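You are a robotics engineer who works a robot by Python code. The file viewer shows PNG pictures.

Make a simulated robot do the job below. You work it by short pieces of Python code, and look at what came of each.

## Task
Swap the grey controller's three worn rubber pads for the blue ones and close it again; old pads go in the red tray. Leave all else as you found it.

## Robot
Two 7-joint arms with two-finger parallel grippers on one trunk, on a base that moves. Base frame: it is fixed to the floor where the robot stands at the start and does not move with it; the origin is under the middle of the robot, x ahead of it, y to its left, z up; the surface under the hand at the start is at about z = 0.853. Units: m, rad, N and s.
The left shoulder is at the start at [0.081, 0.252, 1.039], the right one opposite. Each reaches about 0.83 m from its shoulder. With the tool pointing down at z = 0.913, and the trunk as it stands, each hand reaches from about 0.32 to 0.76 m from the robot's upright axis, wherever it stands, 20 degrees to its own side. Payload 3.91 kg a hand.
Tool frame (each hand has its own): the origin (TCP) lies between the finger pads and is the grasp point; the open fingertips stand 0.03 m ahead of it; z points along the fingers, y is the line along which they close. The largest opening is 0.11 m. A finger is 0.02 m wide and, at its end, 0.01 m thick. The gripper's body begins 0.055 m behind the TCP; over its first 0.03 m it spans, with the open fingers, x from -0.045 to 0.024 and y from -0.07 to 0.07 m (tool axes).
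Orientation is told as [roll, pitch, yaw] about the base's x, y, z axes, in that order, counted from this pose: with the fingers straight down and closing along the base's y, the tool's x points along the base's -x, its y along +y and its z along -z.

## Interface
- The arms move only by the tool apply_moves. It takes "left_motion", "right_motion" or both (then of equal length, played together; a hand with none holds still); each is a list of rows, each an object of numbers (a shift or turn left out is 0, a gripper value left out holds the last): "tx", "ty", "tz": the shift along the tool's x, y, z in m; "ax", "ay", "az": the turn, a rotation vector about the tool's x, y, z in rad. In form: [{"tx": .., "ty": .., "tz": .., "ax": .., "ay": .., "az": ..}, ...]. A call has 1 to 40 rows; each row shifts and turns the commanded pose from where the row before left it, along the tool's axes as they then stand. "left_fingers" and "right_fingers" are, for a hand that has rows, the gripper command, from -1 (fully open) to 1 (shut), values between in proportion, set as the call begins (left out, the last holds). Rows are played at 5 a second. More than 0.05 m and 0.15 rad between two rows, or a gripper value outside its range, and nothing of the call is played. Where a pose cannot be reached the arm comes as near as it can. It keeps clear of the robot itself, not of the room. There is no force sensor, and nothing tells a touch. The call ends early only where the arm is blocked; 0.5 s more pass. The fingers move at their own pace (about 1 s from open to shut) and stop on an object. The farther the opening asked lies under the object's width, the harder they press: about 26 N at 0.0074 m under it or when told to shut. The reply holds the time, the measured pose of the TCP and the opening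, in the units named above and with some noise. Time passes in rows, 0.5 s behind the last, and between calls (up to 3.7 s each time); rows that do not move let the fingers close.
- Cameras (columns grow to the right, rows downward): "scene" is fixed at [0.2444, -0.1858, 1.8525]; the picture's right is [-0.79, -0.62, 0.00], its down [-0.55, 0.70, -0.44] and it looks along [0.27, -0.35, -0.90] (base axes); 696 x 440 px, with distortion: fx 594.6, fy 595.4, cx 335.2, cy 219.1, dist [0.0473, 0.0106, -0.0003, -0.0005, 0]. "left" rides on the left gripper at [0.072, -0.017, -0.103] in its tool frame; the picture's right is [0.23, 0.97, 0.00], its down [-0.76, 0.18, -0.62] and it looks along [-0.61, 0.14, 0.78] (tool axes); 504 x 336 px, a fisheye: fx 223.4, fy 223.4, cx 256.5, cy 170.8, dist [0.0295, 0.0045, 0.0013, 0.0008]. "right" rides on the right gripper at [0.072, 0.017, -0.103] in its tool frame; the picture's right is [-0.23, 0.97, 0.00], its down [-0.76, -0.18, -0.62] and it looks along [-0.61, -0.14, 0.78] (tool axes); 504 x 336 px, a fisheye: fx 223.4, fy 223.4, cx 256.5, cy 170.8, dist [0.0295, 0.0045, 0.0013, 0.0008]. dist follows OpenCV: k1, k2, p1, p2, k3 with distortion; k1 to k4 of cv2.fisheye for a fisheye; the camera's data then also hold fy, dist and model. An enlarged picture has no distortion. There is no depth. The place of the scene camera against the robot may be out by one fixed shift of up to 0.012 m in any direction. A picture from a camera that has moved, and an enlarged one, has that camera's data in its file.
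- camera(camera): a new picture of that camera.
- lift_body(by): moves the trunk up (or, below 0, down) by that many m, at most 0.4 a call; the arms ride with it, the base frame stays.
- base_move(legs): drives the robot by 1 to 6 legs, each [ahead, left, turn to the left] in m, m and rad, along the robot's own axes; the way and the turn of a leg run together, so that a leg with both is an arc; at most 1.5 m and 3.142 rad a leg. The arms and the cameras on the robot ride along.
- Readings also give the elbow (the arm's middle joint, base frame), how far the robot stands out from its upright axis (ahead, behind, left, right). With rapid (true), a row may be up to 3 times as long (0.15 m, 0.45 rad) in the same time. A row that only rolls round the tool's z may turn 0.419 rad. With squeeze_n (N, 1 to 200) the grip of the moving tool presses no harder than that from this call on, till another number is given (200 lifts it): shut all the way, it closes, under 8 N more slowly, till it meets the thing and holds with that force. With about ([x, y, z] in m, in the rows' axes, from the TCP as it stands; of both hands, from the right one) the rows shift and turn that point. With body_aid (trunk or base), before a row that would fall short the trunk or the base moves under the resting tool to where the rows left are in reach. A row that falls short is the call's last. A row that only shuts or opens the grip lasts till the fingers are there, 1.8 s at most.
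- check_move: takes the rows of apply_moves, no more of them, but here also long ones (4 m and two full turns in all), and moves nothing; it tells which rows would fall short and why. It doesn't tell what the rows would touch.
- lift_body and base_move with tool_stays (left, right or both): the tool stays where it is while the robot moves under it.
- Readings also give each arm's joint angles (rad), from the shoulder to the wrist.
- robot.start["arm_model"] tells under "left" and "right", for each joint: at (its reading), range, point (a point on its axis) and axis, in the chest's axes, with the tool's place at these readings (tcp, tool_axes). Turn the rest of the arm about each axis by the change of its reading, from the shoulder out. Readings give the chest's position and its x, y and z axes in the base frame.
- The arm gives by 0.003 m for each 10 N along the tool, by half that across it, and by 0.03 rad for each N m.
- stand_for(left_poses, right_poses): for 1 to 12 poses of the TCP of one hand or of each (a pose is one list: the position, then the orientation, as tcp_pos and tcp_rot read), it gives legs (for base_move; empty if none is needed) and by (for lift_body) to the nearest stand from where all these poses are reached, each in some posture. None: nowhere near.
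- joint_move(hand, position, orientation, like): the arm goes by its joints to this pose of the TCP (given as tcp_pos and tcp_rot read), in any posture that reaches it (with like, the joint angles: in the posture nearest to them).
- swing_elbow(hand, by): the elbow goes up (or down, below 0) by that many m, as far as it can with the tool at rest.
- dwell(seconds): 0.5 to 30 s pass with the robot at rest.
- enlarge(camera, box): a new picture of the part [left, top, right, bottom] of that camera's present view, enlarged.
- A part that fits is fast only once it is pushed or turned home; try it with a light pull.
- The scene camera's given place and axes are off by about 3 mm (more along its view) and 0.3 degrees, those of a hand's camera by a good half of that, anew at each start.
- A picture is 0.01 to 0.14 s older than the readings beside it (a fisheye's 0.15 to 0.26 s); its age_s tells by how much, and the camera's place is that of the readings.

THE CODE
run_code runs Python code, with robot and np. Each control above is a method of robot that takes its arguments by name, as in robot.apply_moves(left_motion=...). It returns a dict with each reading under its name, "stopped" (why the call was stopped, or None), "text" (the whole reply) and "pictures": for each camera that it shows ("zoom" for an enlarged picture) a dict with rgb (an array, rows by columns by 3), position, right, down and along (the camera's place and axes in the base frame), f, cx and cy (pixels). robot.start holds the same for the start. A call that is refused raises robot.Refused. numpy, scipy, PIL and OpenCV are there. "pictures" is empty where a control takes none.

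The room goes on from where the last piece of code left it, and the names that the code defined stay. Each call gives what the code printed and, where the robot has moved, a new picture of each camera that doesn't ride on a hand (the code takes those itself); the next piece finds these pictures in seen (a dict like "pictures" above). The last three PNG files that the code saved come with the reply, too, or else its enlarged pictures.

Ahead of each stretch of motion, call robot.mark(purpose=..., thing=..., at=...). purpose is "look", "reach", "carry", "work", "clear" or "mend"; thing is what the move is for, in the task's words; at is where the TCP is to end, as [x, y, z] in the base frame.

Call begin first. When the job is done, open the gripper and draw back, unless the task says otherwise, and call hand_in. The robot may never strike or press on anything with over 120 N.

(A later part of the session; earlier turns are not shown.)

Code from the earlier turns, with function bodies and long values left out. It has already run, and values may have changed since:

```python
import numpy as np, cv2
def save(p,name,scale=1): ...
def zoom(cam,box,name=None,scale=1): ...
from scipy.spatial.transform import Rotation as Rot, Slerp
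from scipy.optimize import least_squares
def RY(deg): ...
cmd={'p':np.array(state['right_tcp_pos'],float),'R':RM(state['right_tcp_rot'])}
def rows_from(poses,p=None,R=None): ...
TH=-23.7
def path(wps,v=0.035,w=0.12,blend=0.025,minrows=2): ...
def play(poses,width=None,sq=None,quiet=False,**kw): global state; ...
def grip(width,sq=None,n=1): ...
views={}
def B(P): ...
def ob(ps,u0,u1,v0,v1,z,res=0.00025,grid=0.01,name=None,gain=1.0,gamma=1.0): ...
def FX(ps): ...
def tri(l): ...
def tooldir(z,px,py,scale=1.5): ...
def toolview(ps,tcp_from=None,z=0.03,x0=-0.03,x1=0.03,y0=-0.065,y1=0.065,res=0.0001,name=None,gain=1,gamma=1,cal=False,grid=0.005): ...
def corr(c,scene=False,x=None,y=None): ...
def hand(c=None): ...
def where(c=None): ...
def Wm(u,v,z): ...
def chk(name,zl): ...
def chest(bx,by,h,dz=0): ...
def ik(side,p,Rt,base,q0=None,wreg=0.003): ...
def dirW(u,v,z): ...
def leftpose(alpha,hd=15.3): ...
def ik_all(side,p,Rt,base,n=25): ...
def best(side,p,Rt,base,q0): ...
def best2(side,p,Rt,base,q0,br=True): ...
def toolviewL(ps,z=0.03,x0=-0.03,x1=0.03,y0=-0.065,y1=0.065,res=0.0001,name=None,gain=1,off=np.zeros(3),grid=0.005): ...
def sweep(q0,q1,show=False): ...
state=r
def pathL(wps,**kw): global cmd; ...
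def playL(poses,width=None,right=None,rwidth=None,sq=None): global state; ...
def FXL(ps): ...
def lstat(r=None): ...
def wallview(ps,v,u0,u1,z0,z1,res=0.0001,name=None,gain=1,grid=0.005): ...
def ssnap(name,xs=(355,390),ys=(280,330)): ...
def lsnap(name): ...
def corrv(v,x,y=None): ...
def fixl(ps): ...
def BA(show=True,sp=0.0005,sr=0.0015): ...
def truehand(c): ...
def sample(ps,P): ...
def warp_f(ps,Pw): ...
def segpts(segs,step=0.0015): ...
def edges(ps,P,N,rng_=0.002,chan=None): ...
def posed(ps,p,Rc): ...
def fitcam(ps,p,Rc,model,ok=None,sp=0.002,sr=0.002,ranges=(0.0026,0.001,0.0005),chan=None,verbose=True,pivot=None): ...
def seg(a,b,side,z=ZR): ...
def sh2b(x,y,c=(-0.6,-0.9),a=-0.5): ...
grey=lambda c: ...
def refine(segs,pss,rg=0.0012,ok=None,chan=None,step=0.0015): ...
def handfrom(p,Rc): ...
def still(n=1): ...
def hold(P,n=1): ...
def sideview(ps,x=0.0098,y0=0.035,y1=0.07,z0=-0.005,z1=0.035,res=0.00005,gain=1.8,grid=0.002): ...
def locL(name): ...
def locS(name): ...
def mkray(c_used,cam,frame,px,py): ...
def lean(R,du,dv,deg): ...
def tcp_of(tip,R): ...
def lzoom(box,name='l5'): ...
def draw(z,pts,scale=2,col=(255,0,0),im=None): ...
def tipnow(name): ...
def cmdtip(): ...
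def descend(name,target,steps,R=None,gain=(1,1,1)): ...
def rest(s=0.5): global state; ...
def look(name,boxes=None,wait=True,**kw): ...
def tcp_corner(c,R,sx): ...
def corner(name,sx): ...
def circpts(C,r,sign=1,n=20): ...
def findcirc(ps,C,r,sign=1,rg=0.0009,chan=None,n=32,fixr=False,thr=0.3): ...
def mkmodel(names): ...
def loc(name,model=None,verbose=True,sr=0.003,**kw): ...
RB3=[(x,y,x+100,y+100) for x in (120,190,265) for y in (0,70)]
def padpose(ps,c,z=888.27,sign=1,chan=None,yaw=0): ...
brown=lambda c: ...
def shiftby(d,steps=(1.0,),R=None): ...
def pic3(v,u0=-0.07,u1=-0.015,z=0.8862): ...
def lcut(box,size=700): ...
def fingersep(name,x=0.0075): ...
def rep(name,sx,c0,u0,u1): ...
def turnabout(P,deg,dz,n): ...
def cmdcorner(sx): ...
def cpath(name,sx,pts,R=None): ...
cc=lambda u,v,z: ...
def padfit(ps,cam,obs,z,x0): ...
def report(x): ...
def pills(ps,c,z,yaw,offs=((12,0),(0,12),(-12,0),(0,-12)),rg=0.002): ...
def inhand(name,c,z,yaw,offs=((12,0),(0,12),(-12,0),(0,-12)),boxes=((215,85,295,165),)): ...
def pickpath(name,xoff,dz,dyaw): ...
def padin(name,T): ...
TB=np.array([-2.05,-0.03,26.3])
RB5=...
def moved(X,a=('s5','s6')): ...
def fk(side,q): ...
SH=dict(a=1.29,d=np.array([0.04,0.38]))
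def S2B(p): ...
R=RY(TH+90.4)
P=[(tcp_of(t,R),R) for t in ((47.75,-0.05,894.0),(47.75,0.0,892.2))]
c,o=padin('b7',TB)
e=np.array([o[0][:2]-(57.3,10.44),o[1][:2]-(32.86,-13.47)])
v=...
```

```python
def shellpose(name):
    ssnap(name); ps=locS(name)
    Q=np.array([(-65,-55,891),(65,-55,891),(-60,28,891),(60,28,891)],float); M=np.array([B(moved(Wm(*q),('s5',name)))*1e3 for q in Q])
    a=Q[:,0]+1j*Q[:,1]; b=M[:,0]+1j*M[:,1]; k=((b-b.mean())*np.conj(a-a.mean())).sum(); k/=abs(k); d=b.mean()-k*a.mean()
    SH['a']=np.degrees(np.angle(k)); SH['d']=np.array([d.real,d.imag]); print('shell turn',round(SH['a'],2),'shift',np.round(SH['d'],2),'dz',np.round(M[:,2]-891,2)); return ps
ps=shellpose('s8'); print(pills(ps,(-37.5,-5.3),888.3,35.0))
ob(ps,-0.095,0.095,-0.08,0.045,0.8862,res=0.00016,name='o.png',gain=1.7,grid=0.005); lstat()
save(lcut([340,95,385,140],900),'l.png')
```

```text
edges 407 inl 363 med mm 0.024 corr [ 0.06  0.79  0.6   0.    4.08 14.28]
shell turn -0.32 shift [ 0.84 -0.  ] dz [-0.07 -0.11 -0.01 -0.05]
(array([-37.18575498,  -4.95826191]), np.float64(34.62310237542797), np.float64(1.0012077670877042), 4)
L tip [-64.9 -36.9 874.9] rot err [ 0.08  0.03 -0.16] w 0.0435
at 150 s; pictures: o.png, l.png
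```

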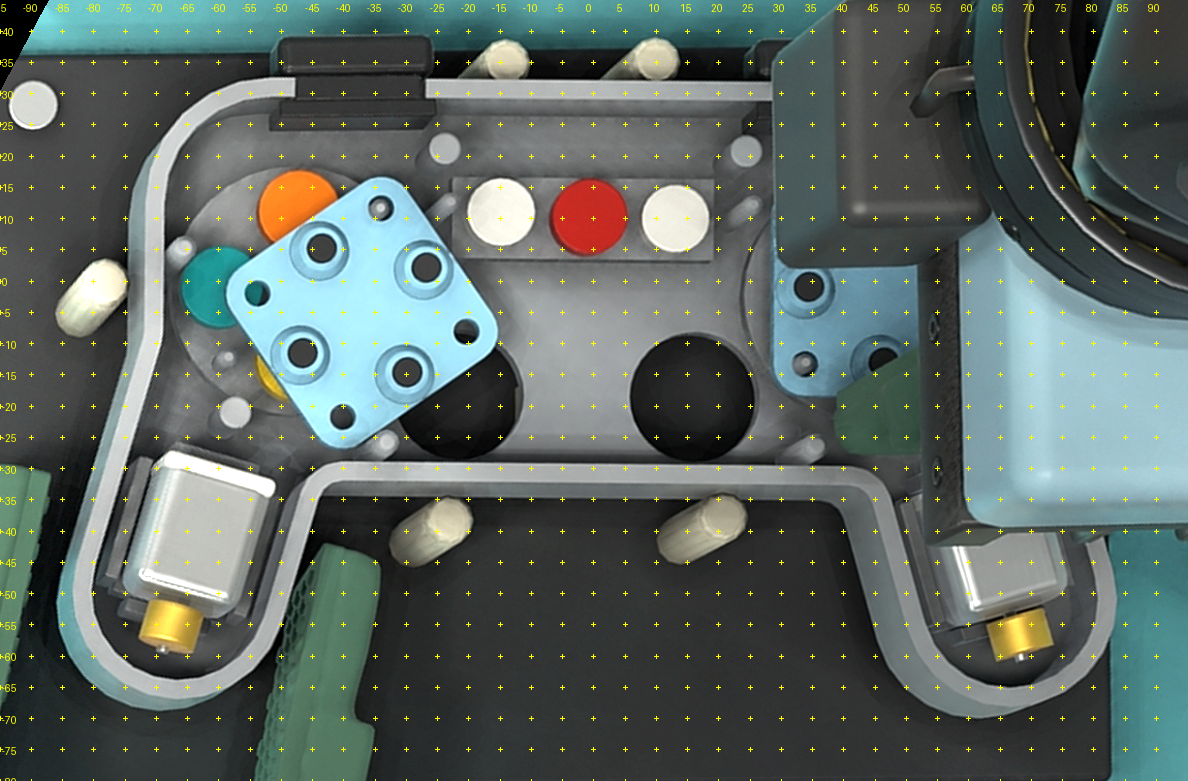

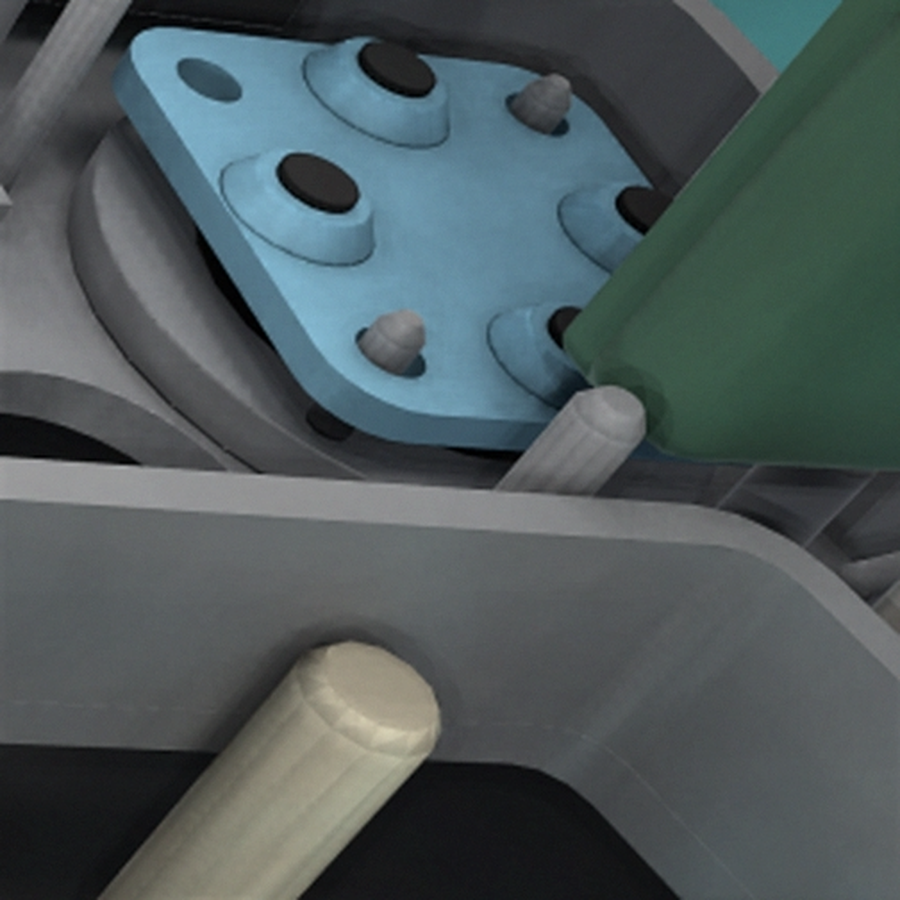

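```python
pa=34.62; ca=np.array([-37.19,-4.96]); e1=np.array([np.cos(np.radians(pa)),np.sin(np.radians(pa))]); e2=np.array([-e1[1],e1[0]])
ab=np.radians(pa+SH['a'])
RM_=lean(RY(TH+90+pa+SH['a']-0.3),np.cos(ab),np.sin(ab),40)
cg=ca+6.9*e1; print(cg,S2B((*cg,0)))
c=cmdtip(); R0_=cmd['R']
P=[(tcp_of((c[0],c[1],z),R0_),R0_) for z in (897,908)]
keep=dict(cmd); cmd['p'],cmd['R']=P[-1]
P+=path([(tcp_of((c[0]-6,c[1],925),R0_),R0_),(tcp_corner(S2B((*cg,918)),RM_,1),RM_),(tcp_corner(S2B((*cg,904)),RM_,1),RM_)],v=0.03,w=0.11,blend=0.015); cmd.update(keep)
P+=[(tcp_corner(S2B((*cg,901.5)),RM_,1),RM_)]
def lowest(P,w=0.0366):
    o=[]
    for p,Q in P:
        pts=np.array([p+Q@np.array([x,y,0.0305]) for x in (-0.01,0.01) for y in (-w/2-0.0105,w/2+0.0105)]); o.append([*B(p+Q[:,2]*0.03)[:2]*1e3,pts[:,2].min()*1e3])
    return np.round(o,1)
print(lowest(P)); t=robot.check_move(right_motion=rows_from(P))['text']; print(len(P),t)
```

```text
[-31.51172709  -1.03989583] [-30.67206175  -0.86735198   0.        ]
[[ 46.9   0.  896.5]
 [ 46.9   0.  907.5]
 [ 43.3   0.1 917.7]
 [ 36.   -0.  923.3]
 [ 26.9  -0.2 921.4]
 [ 17.9  -0.5 919.9]
 [  9.   -1.  918.7]
 [  0.2  -1.5 917.8]
 [ -8.4  -2.2 917.2]
 [-16.9  -2.9 917. ]
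 [-25.2  -3.7 917.2]
 [-33.3  -4.6 917.6]
 [-36.8  -5.  912.1]
 [-36.8  -5.  903.9]
 [-36.8  -5.  901.4]]
15 every row is in reach
at 150 s; pictures: scene
```

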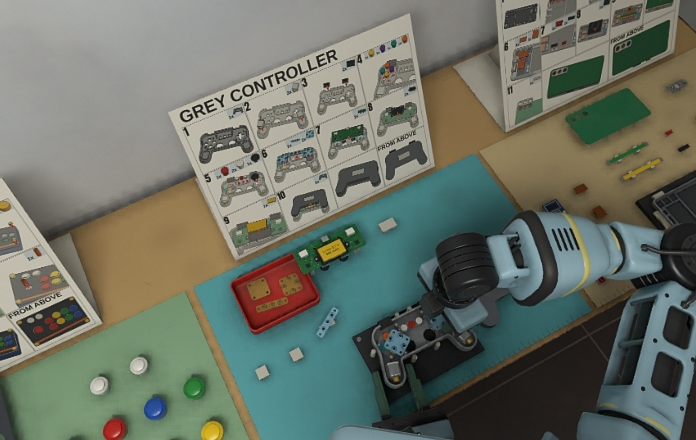

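```python
robot.mark(purpose='mend',thing='displaced blue square pad (left seat)',at=[float(x) for x in tcp_corner(S2B((*cg,884.6)),RM_,1)])
play(P); rest()
r=robot.camera(camera='right')['pictures']['right']; save(r,'r.png',2)
save(lcut([240,50,420,170],900),'l.png')
```

```text
t 153.1 n 15 tcp [ 0.331  -0.4605  0.9305] rot deg [  0.57 -40.11  99.87] err mm [ 0.22  0.8  -0.79] w 0.0366 q [2.41, 1.464, -1.73, 2.026, 2.285, -1.37, -1.196]
t 153.6 read tip [-37.5  -5.1 907.7] w 0.0366 [2.41, 1.464, -1.73, 2.026, 2.283, -1.37, -1.196]
at 154 s; pictures: scene, r.png, l.png
```

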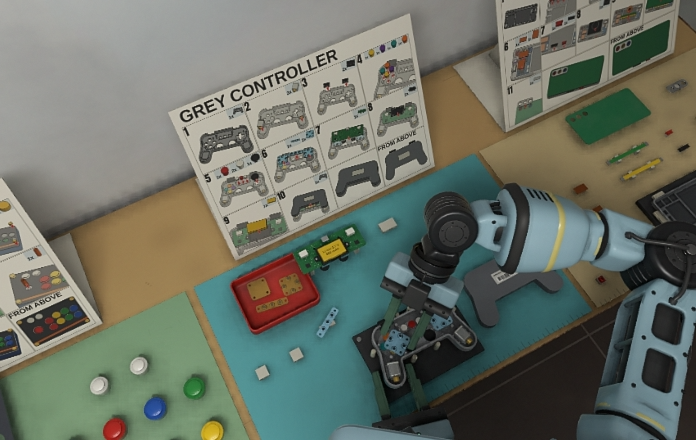

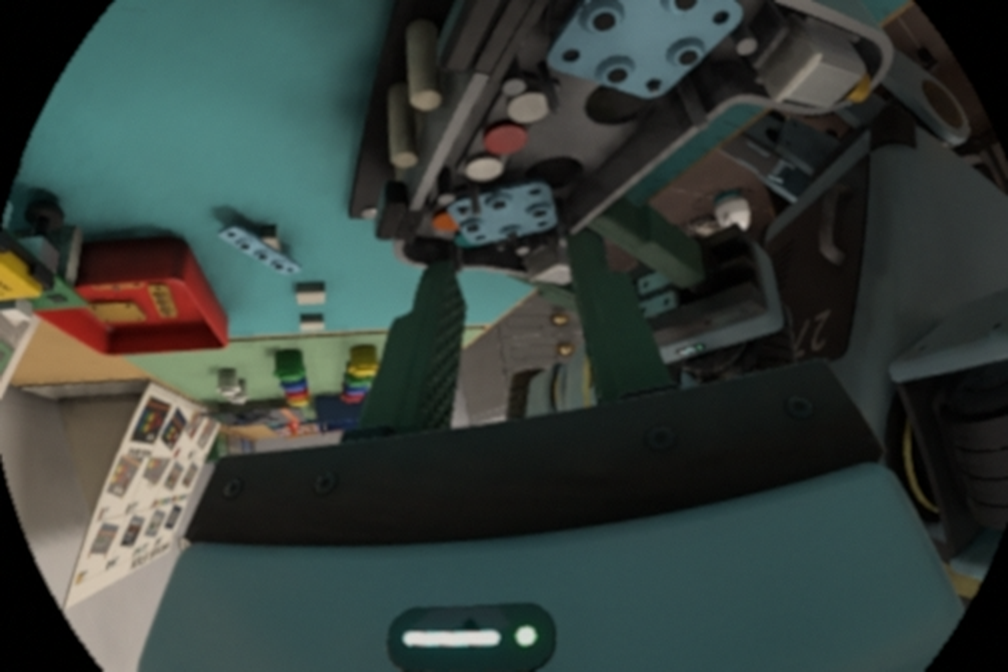

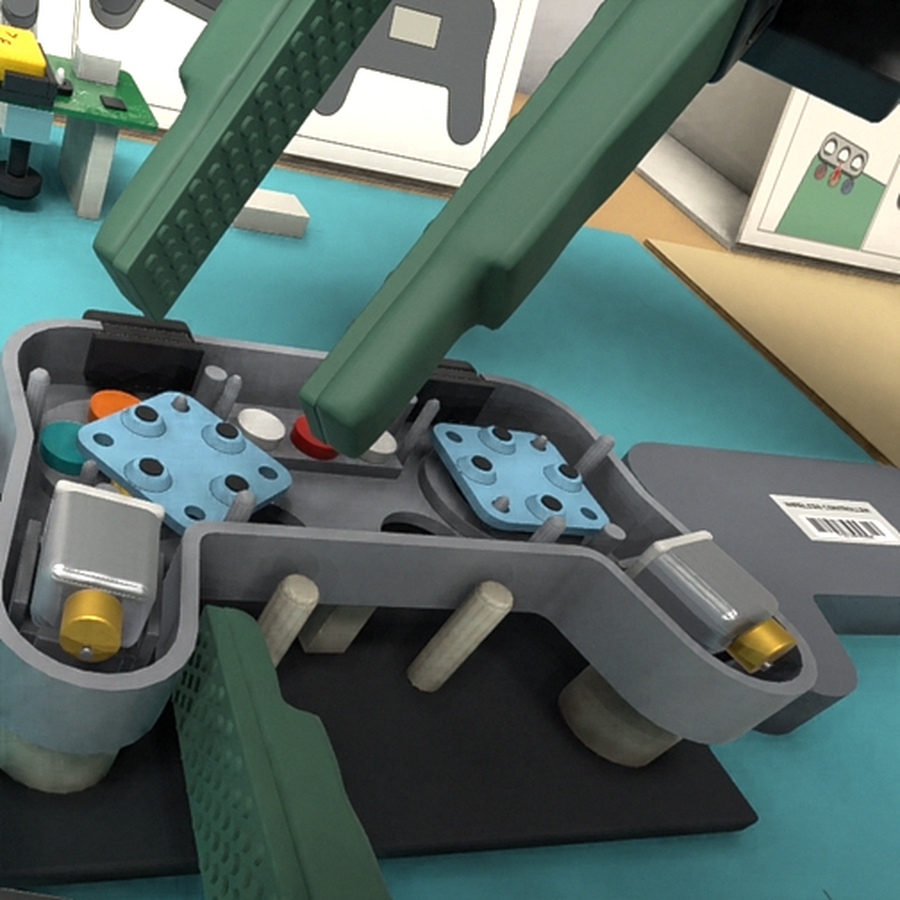

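```python
ps=shellpose('s9'); pA=pills(ps,(-37.2,-5.0),888.3,34.6); pB=pills(ps,(45.9,-1.2),888.3,-0.2); print(pA,pB)
def pillmodel(pads):
    P_,N_=[],[]
    for c,yw in pads:
        a=np.radians(yw)
        for du,dv in ((12,0),(0,12),(-12,0),(0,-12)):
            p,n,_=circpts(Wm(c[0]+du*np.cos(a)-dv*np.sin(a),c[1]+du*np.sin(a)+dv*np.cos(a),888.3),0.0024,-1,20); P_.append(p); N_.append(n)
    return np.vstack(P_),np.vstack(N_)
RB6=[(190,60,270,140),(225,10,305,90),(240,70,320,150),(285,0,365,80),(360,0,450,80)]
v=look('m1',RB6,wait=False); print('corner',corner('m1',1),'S2B',S2B(corner('m1',1)),'cmd',cmdcorner(1))
print(pills(v['ps'],(-37.2,-5.0),888.3,34.6),pills(v['ps'],(45.9,-1.2),888.3,-0.2))
ob(v['ps'],-0.08,0.085,-0.07,0.04,0.8883,res=0.00014,name='o.png',gain=1.7,grid=0.005)
ob(ps,-0.08,0.085,-0.07,0.04,0.8883,res=0.00014,name='o2.png',gain=1.7,grid=0.005)
```

```text
edges 423 inl 383 med mm 0.026 corr [ 0.07  0.77  0.56  0.    4.17 14.38]
shell turn -0.33 shift [ 0.84 -0.02] dz [-0.03 -0.07  0.03 -0.01]
(array([-37.18774922,  -4.95774321]), np.float64(34.62750646432455), np.float64(1.001188448082294), 4) (array([45.75378948, -1.2624926 ]), np.float64(-0.19500765796879066), np.float64(1.0001691326167366), 2)
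  edges 394 inl 355 med mm 0.027 corr [-0.2   1.58  0.25  1.38  0.38 17.01]
m1 tip [-38.08  -4.92 907.39] minus cmd [-1.32  0.04 -0.92] yaw 124.56 rot err [-0.69 -0.05 -0.5 ]
corner [-32.04176281  -0.76867802 900.56875595] S2B [-31.207371    -0.60182067 900.56875595] cmd [-30.67206175  -0.86735198 901.5       ]
(array([-37.08764974,  -4.87027475]), np.float64(34.606999758951524), np.float64(0.9934024097902963), 4) (array([45.86956182, -1.10023111]), np.float64(-0.41907858686235844), np.float64(0.9966389031634756), 4)
at 154 s; pictures: o.png, o2.png
```

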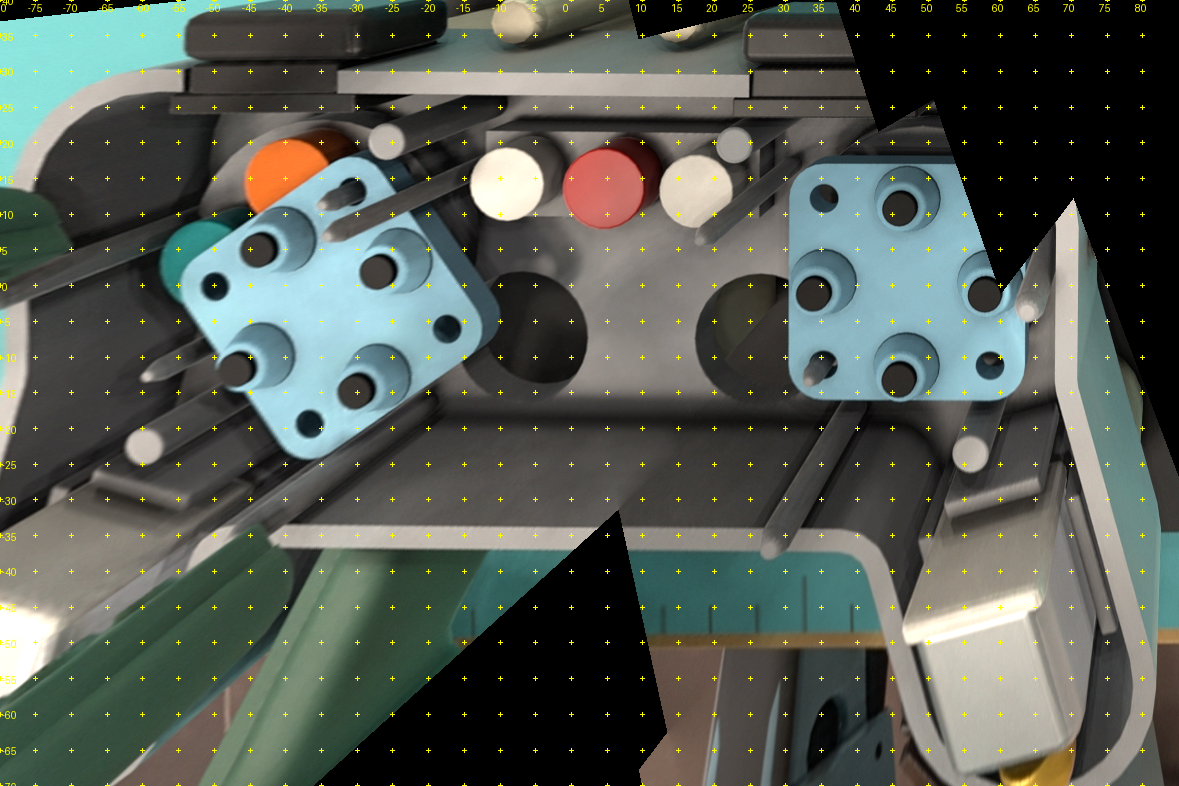

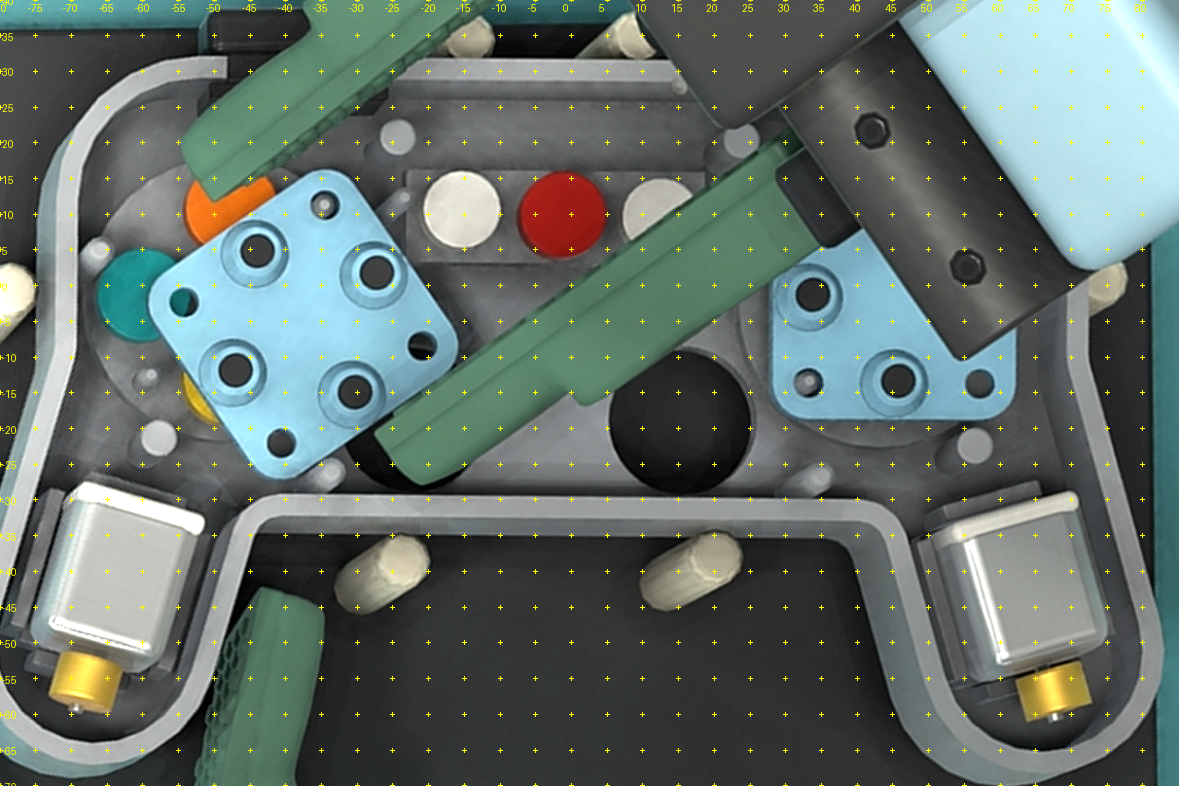

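```python
def padcoord(name):
    k=corner(name,1); d=k[:2]-ca; print('corner',np.round(k,2),'e1,e2',round(d@e1,2),round(d@e2,2),'offset',np.round(S2B(k)-cmdcorner(1),2))
cm=lambda u,v,z,R=None:(tcp_corner((u,v,z),RM_ if R is None else R,1),RM_ if R is None else R)
play([cm(-30.4,-1.0,z) for z in (898,893.5,890,888.3)])
v=look('m2',RB6); padcoord('m2'); print(pills(v['ps'],(-37.2,-5.0),888.3,34.6))
save(lcut([245,60,325,140],900),'l.png'); zoom('scene',[370,315,425,365],'s.png',1.3)
```

```text
t 154.7 n 4 tcp [ 0.3306 -0.4608  0.9178] rot deg [  0.46 -39.99  99.75] err mm [ 0.05  0.69 -0.29] w 0.0366 q [2.382, 1.471, -1.74, 2.035, 2.267, -1.344, -1.213]
t 155.2 read tip [-37.1  -5.5 895. ] w 0.0366 [2.384, 1.473, -1.74, 2.035, 2.267, -1.346, -1.213]
  edges 312 inl 271 med mm 0.024 corr [-0.97  0.82  0.34  2.71  2.54 18.9 ]
m2 tip [-37.41  -6.27 894.45] minus cmd [-0.92 -1.18 -0.66] yaw 124.54 rot err [-0.68 -0.04 -0.48]
corner [-31.37  -2.12 887.64] e1,e2 6.41 -0.97 offset [-0.14 -0.95 -0.66]
(array([-37.02742453,  -4.85360205]), np.float64(34.69906116355878), np.float64(0.9838053059618872), 4)
at 155 s; pictures: scene, l.png, s.png
```

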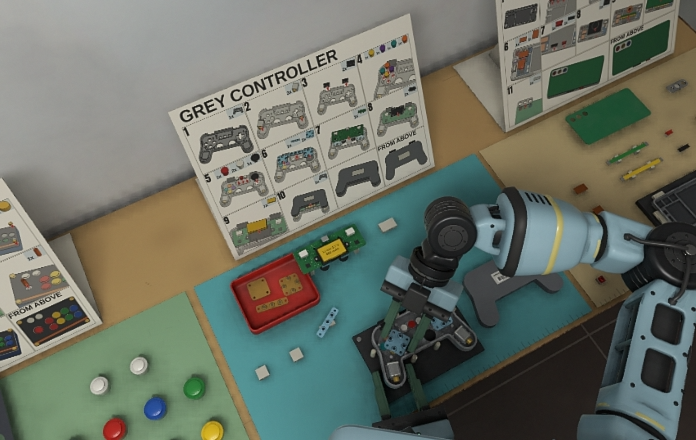

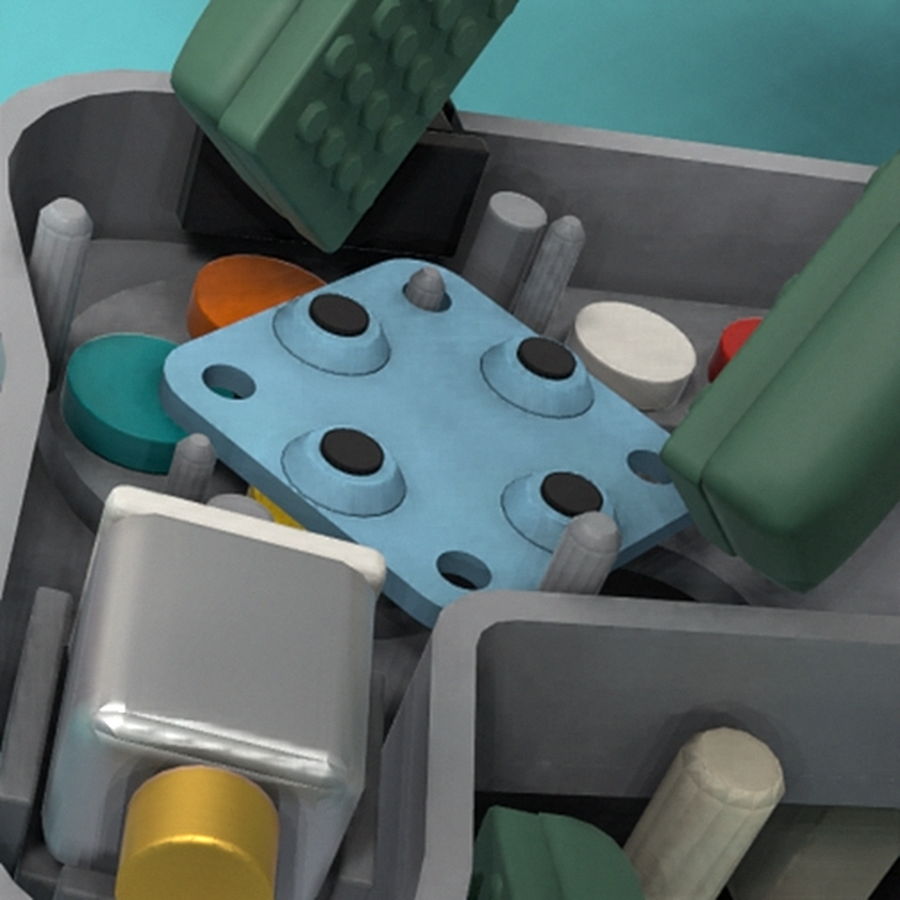

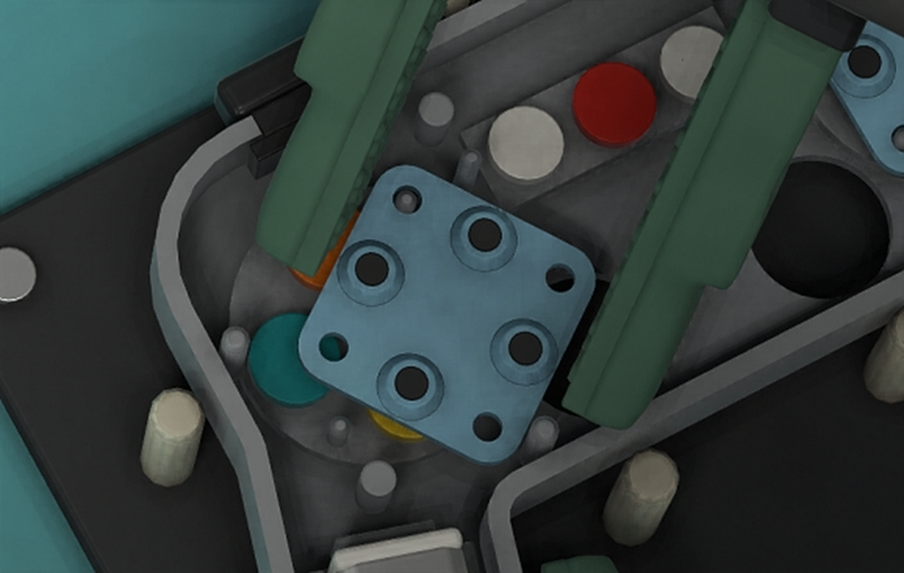

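```python
play([cm(-30.55,-0.1,887.6),cm(-30.55,-0.1,886.0),cm(-30.55,-0.1,885.0)])
v=look('m3',RB6); padcoord('m3'); print(pills(v['ps'],(-37.2,-5.0),888.3,34.6))
save(lcut([245,60,325,140],900),'l.png'); zoom('scene',[370,315,425,365],'s.png',1.3)
```

```text
t 156.1 n 3 tcp [ 0.3316 -0.4604  0.9152] rot deg [  0.52 -40.16  99.81] err mm [0.16 1.32 0.41] w 0.0364 q [2.375, 1.47, -1.742, 2.032, 2.264, -1.339, -1.222]
t 156.6 read tip [-38.1  -4.6 892.3] w 0.0367 [2.375, 1.47, -1.742, 2.032, 2.264, -1.339, -1.222]
  edges 297 inl 254 med mm 0.023 corr [-2.09  0.72  1.4   0.89 -1.42 19.09]
m3 tip [-37.87  -5.12 891.13] minus cmd [-1.23 -0.93 -0.68] yaw 124.56 rot err [-0.69 -0.04 -0.5 ]
corner [-31.83  -0.96 884.32] e1,e2 6.68 0.24 offset [-0.44 -0.7  -0.68]
(array([-36.80681605,  -4.74213158]), np.float64(34.84168212966028), np.float64(0.9810526388107682), 4)
at 157 s; pictures: scene, l.png, s.png
```

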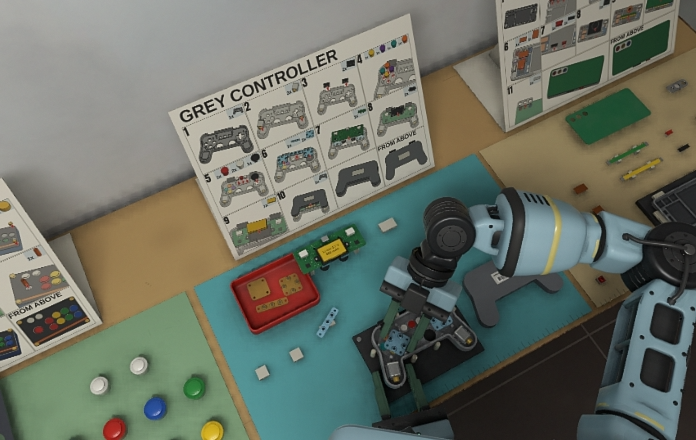

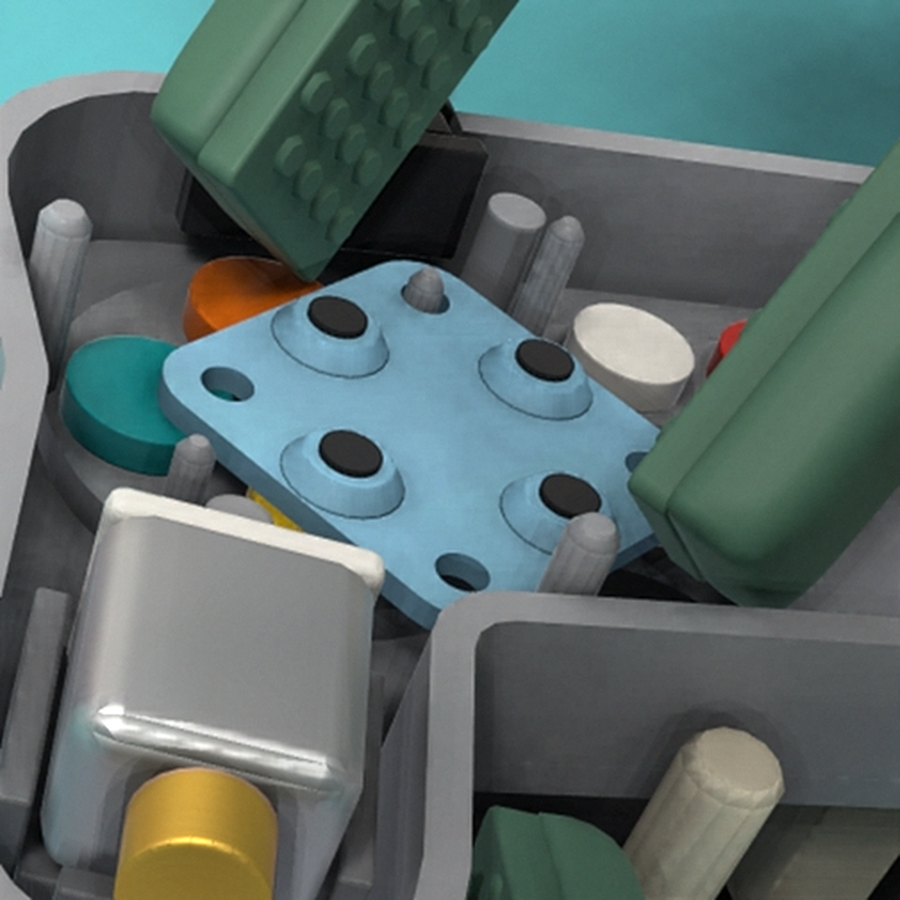

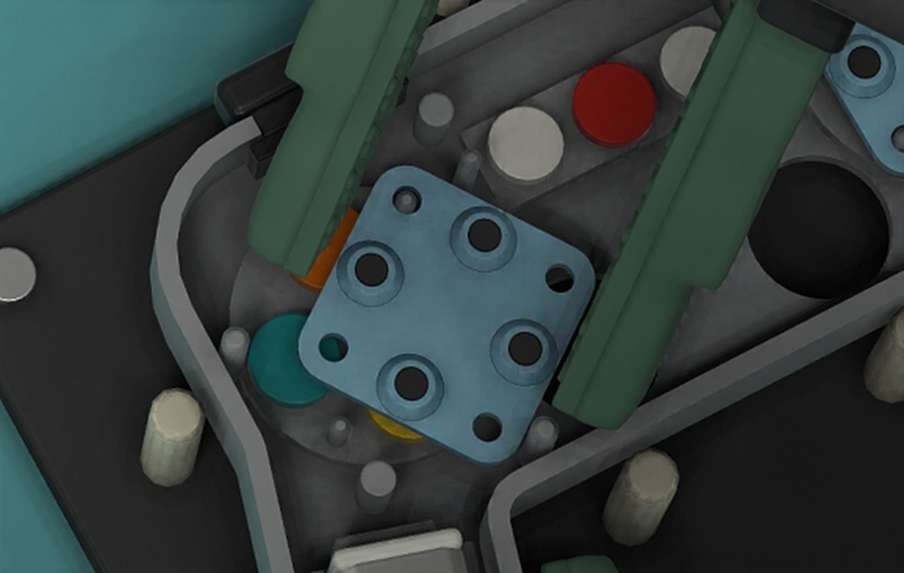

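```python
grip(0.0,sq=7,n=2); print(state['right_grip_width'])
save(lcut([245,60,325,140],900),'l0.png')
if 0.032<state['right_grip_width']<0.0345:
    robot.mark(purpose='mend',thing='displaced blue square pad (lift it off its pin)',at=[float(x) for x in cm(-30.55,-0.1,892)[0]])
    play([cm(-30.55,-0.1,z) for z in (885.0,886.5,888.8,891.5)],sq=14)
v=look('m4',RB6); padcoord('m4')
save(lcut([245,60,325,140],900),'l.png'); zoom('scene',[370,315,425,365],'s.png',1.3)
```

```text
t 157.6 n 2 tcp [ 0.3317 -0.4603  0.9152] rot deg [  0.57 -39.99  99.81] err mm [0.26 1.42 0.41] w 0.0332 q [2.375, 1.47, -1.742, 2.032, 2.264, -1.339, -1.22]
0.0332
t 158.7 n 4 tcp [ 0.3296 -0.4605  0.9232] rot deg [  0.52 -40.05  99.87] err mm [-1.84  1.22  1.91] w 0.0327 q [2.384, 1.471, -1.728, 2.033, 2.271, -1.354, -1.208]
t 159.2 read tip [-37.1  -6.2 900. ] w 0.0327 [2.384, 1.471, -1.728, 2.033, 2.271, -1.353, -1.208]
  edges 340 inl 302 med mm 0.022 corr [-0.45  0.44  0.67  1.95  0.5   7.74]
m4 tip [-37.65  -5.53 898.46] minus cmd [-1.01 -1.34  0.15] yaw 124.03 rot err [-0.33 -0.06 -0.1 ]
corner [-31.57  -1.43 891.65] e1,e2 6.63 -0.29 offset [-0.19 -1.17  0.15]
at 159 s; pictures: scene, l0.png, l.png, s.png
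```

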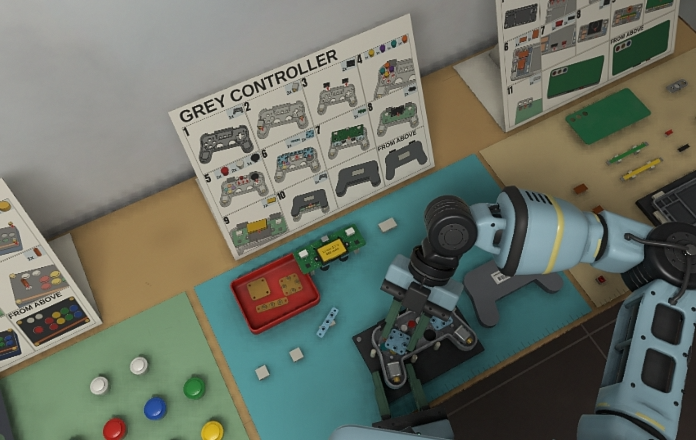

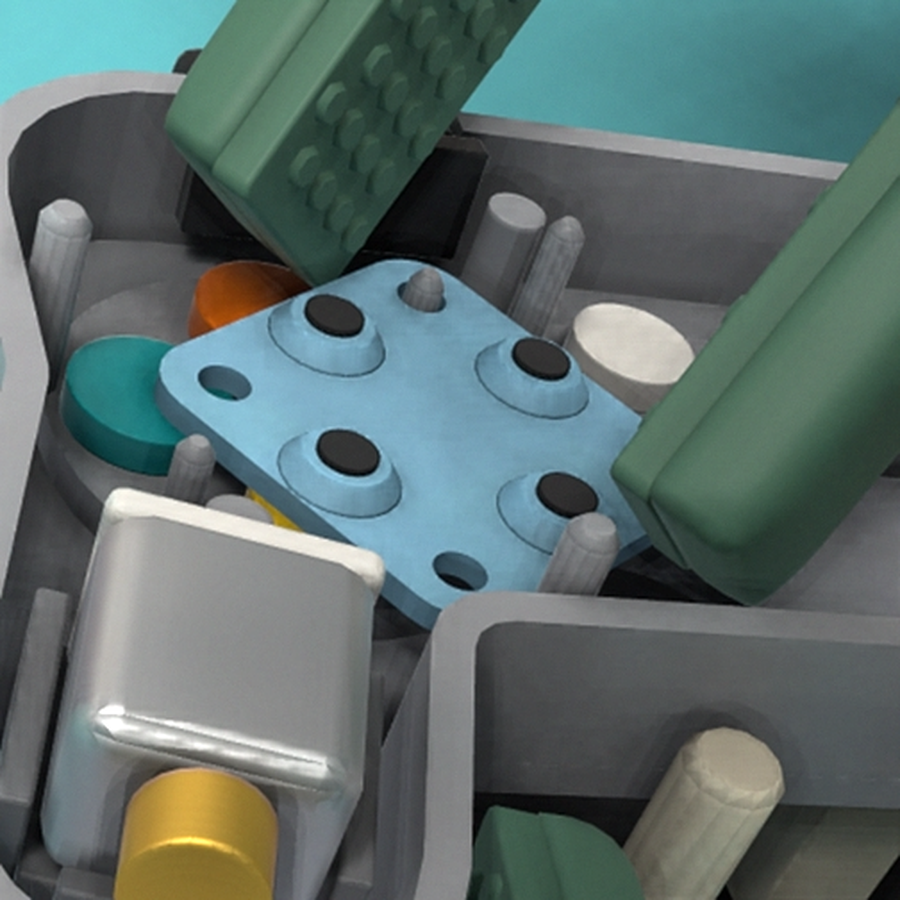

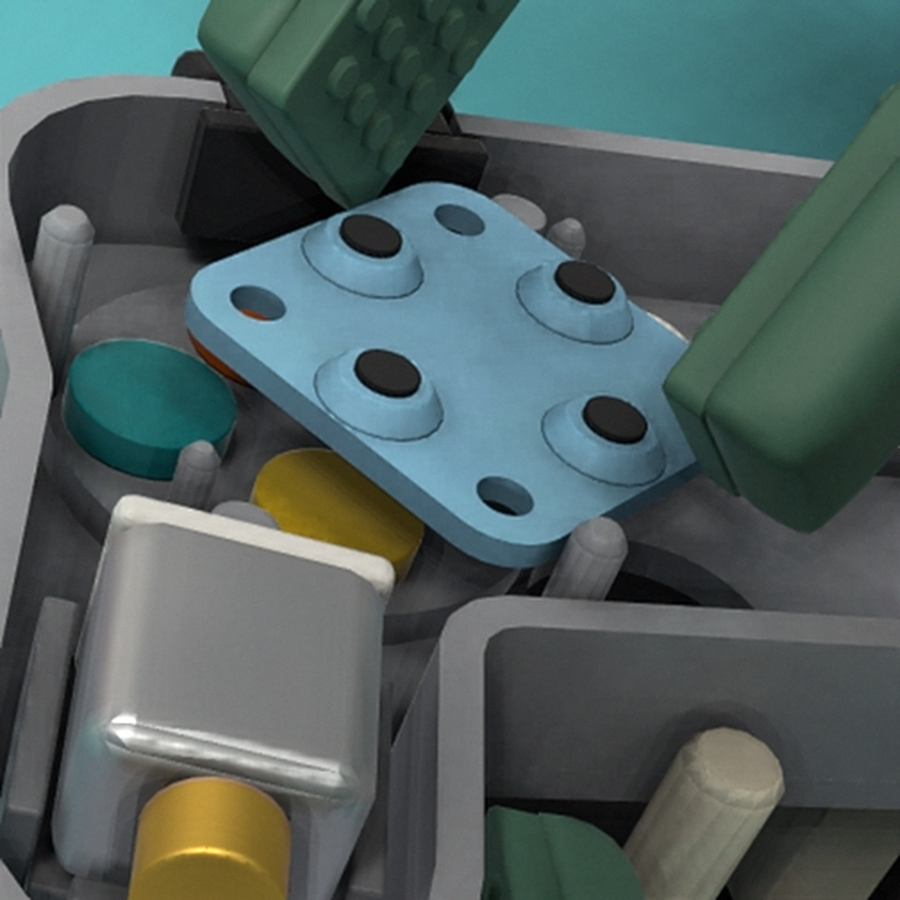

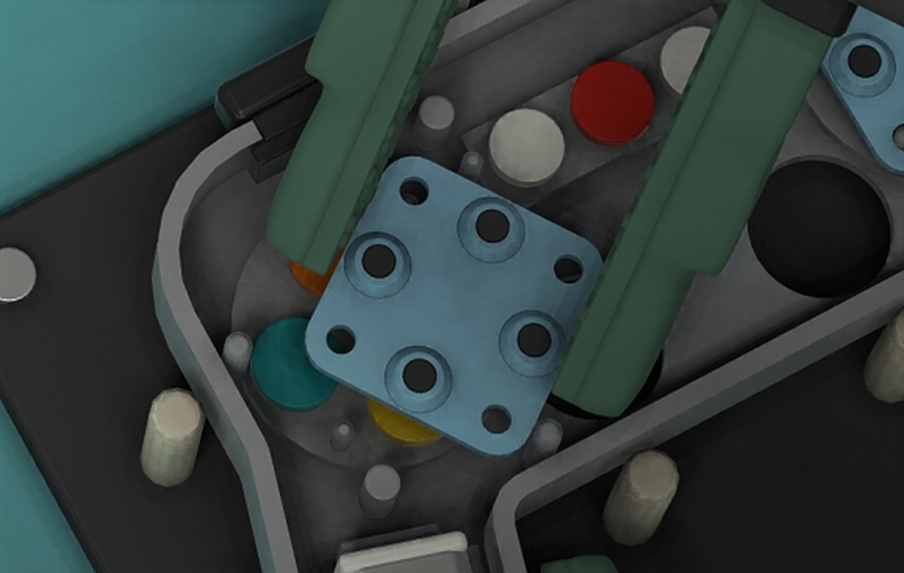

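```python
def pillrays(ps,cam,c,z,yaw,offs=((12,0),(0,12),(-12,0),(0,-12)),rg=0.002):
    o={}; a=np.radians(yaw)
    for k,(du,dv) in enumerate(offs):
        C,r,q=findcirc(ps,Wm(c[0]+du*np.cos(a)-dv*np.sin(a),c[1]+du*np.sin(a)+dv*np.cos(a),z),0.0024,-1,rg=rg,fixr=True,n=24)
        if q>0.45: d=B(C)*1e3-B(cam)*1e3; o[k]=(B(cam)*1e3,d/np.linalg.norm(d))
    return o
def pad3d(names,c,z,yaw,offs=((12,0),(0,12),(-12,0),(0,-12))):
    M=np.array([(a,b,4.07) for a,b in offs],float); x=np.array([c[0],c[1],z-4.07,0,0,np.radians(yaw)])
    for it in range(2):
        rays=[pillrays(views[n]['ps'],views[n]['cam'][0],x[:2],x[2]+4.07,np.degrees(x[5]),offs,rg=0.002 if it==0 else 0.001) for n in names]
        def f(x):
            X=Rot.from_euler('xyz',x[3:]).apply(M)+x[:3]
            return np.r_[np.concatenate([np.cross(X[k]-o,d) for r in rays for k,(o,d) in r.items()]),x[3:5]*0.3]
        s=least_squares(f,x); x=s.x
    print('rays',[len(r) for r in rays],'rms',np.sqrt(np.mean(s.fun**2)).round(3),'underside centre',np.round(x[:3],2),'rpy',np.round(np.degrees(x[3:]),2)); return x
ps=shellpose('s10'); x=pad3d(['s10','m4'],(-37.0,-5.2),895.6,34.1)
ph,Rt=views['m4']['hand']; Bm=np.array([B(ph+Rt[:,k]*1e-3)*1e3-B(ph)*1e3 for k in range(3)]).T
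PH_t=Bm.T@(x[:3]-B(ph)*1e3); PH_R=Bm.T@Rot.from_euler('xyz',x[3:]).as_matrix(); print(PH_t,np.round(PH_R,3))
```

```text
edges 397 inl 358 med mm 0.026 corr [0.32 0.8  0.53 0.   4.36 4.62]
shell turn 0.23 shift [ 0.85 -0.22] dz [-0.   -0.06  0.08  0.02]
rays [4, 4] rms 0.038 underside centre [-37.14  -5.15 891.31] rpy [ 0.1  -0.65 34.44]
[ 5.08767953 -0.07756445 35.06552729] [[ 0.758 -0.007 -0.652]
 [-0.001 -1.     0.009]
 [-0.652 -0.006 -0.758]]
at 159 s; pictures: 934_zoom.png, 935_zoom.png, 936_zoom.png
```

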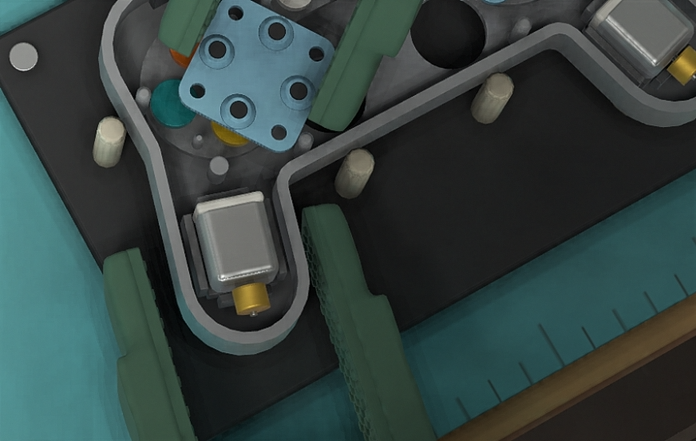

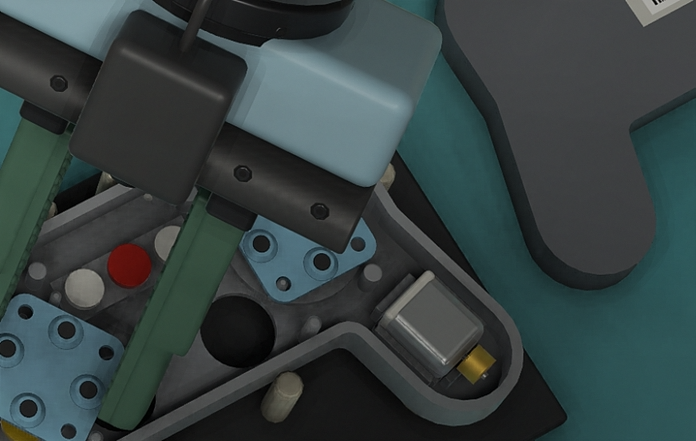

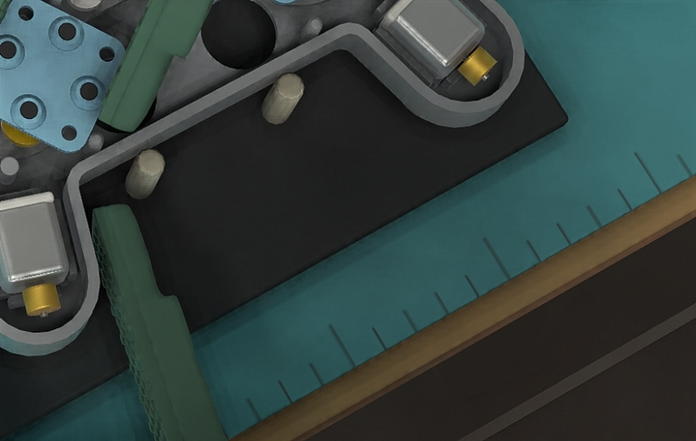

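```python
dth=-0.5-np.degrees(x[5]); k0=corner('m4',1)
def rot2(d,deg): a=np.radians(deg); return np.array([d[0]*np.cos(a)-d[1]*np.sin(a),d[0]*np.sin(a)+d[1]*np.cos(a)])
kt=np.array([-46.9,-0.57])+rot2(k0[:2]-x[:2],dth); kb=S2B((*kt,0))[:2]; print(kt,kb,dth)
RN=Rot.from_euler('z',dth,degrees=True).as_matrix()@RM_
c0=cmdcorner(1); P=[cm(c0[0],c0[1],896),cm(c0[0],c0[1],901)]
for k,z in ((0.1,903.5),(0.29,904),(0.5,904),(0.71,904),(0.9,903.5),(0.98,902),(1,899.5),(1,898)):
    Q=Rot.from_euler('z',dth*k,degrees=True).as_matrix()@RM_; q=c0[:2]+(kb-c0[:2])*k; P.append(cm(q[0],q[1],z,Q))
t=robot.check_move(right_motion=rows_from(P))['text']; print(len(P),t)
def padnow(name):
    ph,Rt=views[name]['hand']; Bm=np.array([B(ph+Rt[:,k]*1e-3)*1e3-B(ph)*1e3 for k in range(3)]).T
    c=B(ph)*1e3+Bm@PH_t; Rp=Bm@PH_R; o=[c+Rp@np.array(m) for m in ((12,12,0),(-12,-12,0))]
    e=np.array([o[0][:2]-(-34.83,11.31),o[1][:2]-(-59.0,-12.46)])
    print('pad',np.round(c,2),np.round(Rot.from_matrix(Rp).as_euler('xyz',degrees=True),2),'hole-pin',np.round(e,2).tolist(),'corner',np.round(corner(name,1),2),'offset',np.round(S2B(corner(name,1))-cmdcorner(1),2)); return c,e
if 'every row' in t:
    robot.mark(purpose='mend',thing='blue square pad back onto the left pins',at=[float(q) for q in cm(kb[0],kb[1],893.3,RN)[0]])
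    play(P); v=look('m5',RB3); c,e=padnow('m5')
    ps=shellpose('s11'); x2=pad3d(['s11','m5'],c[:2],c[2]+4.07,-0.5)
    save(lcut([245,60,325,140],900),'l.png'); zoom('scene',[370,315,425,365],'s.png',1.3)
```

```text
[-40.20306813  -0.71389472] [-39.34751296  -1.09997424] -34.941899196200964
10 every row is in reach
t 161.6 n 10 tcp [ 0.328  -0.4515  0.9291] rot deg [  0.23 -40.16  65.2 ] err mm [1.07 0.93 1.31] w 0.0327 q [2.363, 1.653, -1.648, 2.311, 1.976, -1.056, -0.517]
t 162.1 read tip [-48.1  -0.4 906.1] w 0.0327 [2.363, 1.653, -1.648, 2.311, 1.976, -1.056, -0.517]
  edges 285 inl 250 med mm 0.016 corr [-0.04  0.81 -1.03  1.66  2.46  8.64]
m5 tip [-47.5   -1.17 905.01] minus cmd [-0.81 -0.21  0.19] yaw 89.32 rot err [-0.41  0.02 -0.27]
pad [-46.85  -1.14 897.85] [ 0.16 -0.72 -0.32] hole-pin [[0.04, -0.51], [0.08, -0.61]] corner [-40.16  -1.26 898.2 ] offset [ 0.05 -0.55  0.2 ]
  edges 214 inl 192 med mm 0.025 corr [ 0.28  0.97  1.25 -0.01  0.02  4.61]
shell turn 0.23 shift [ 0.99 -0.11] dz [-0.66 -0.49 -0.91 -0.75]
rays [4, 4] rms 0.018 underside centre [-46.84  -1.17 897.96] rpy [ 0.38  0.05 -0.3 ]
at 162 s; pictures: scene, l.png, s.png
```

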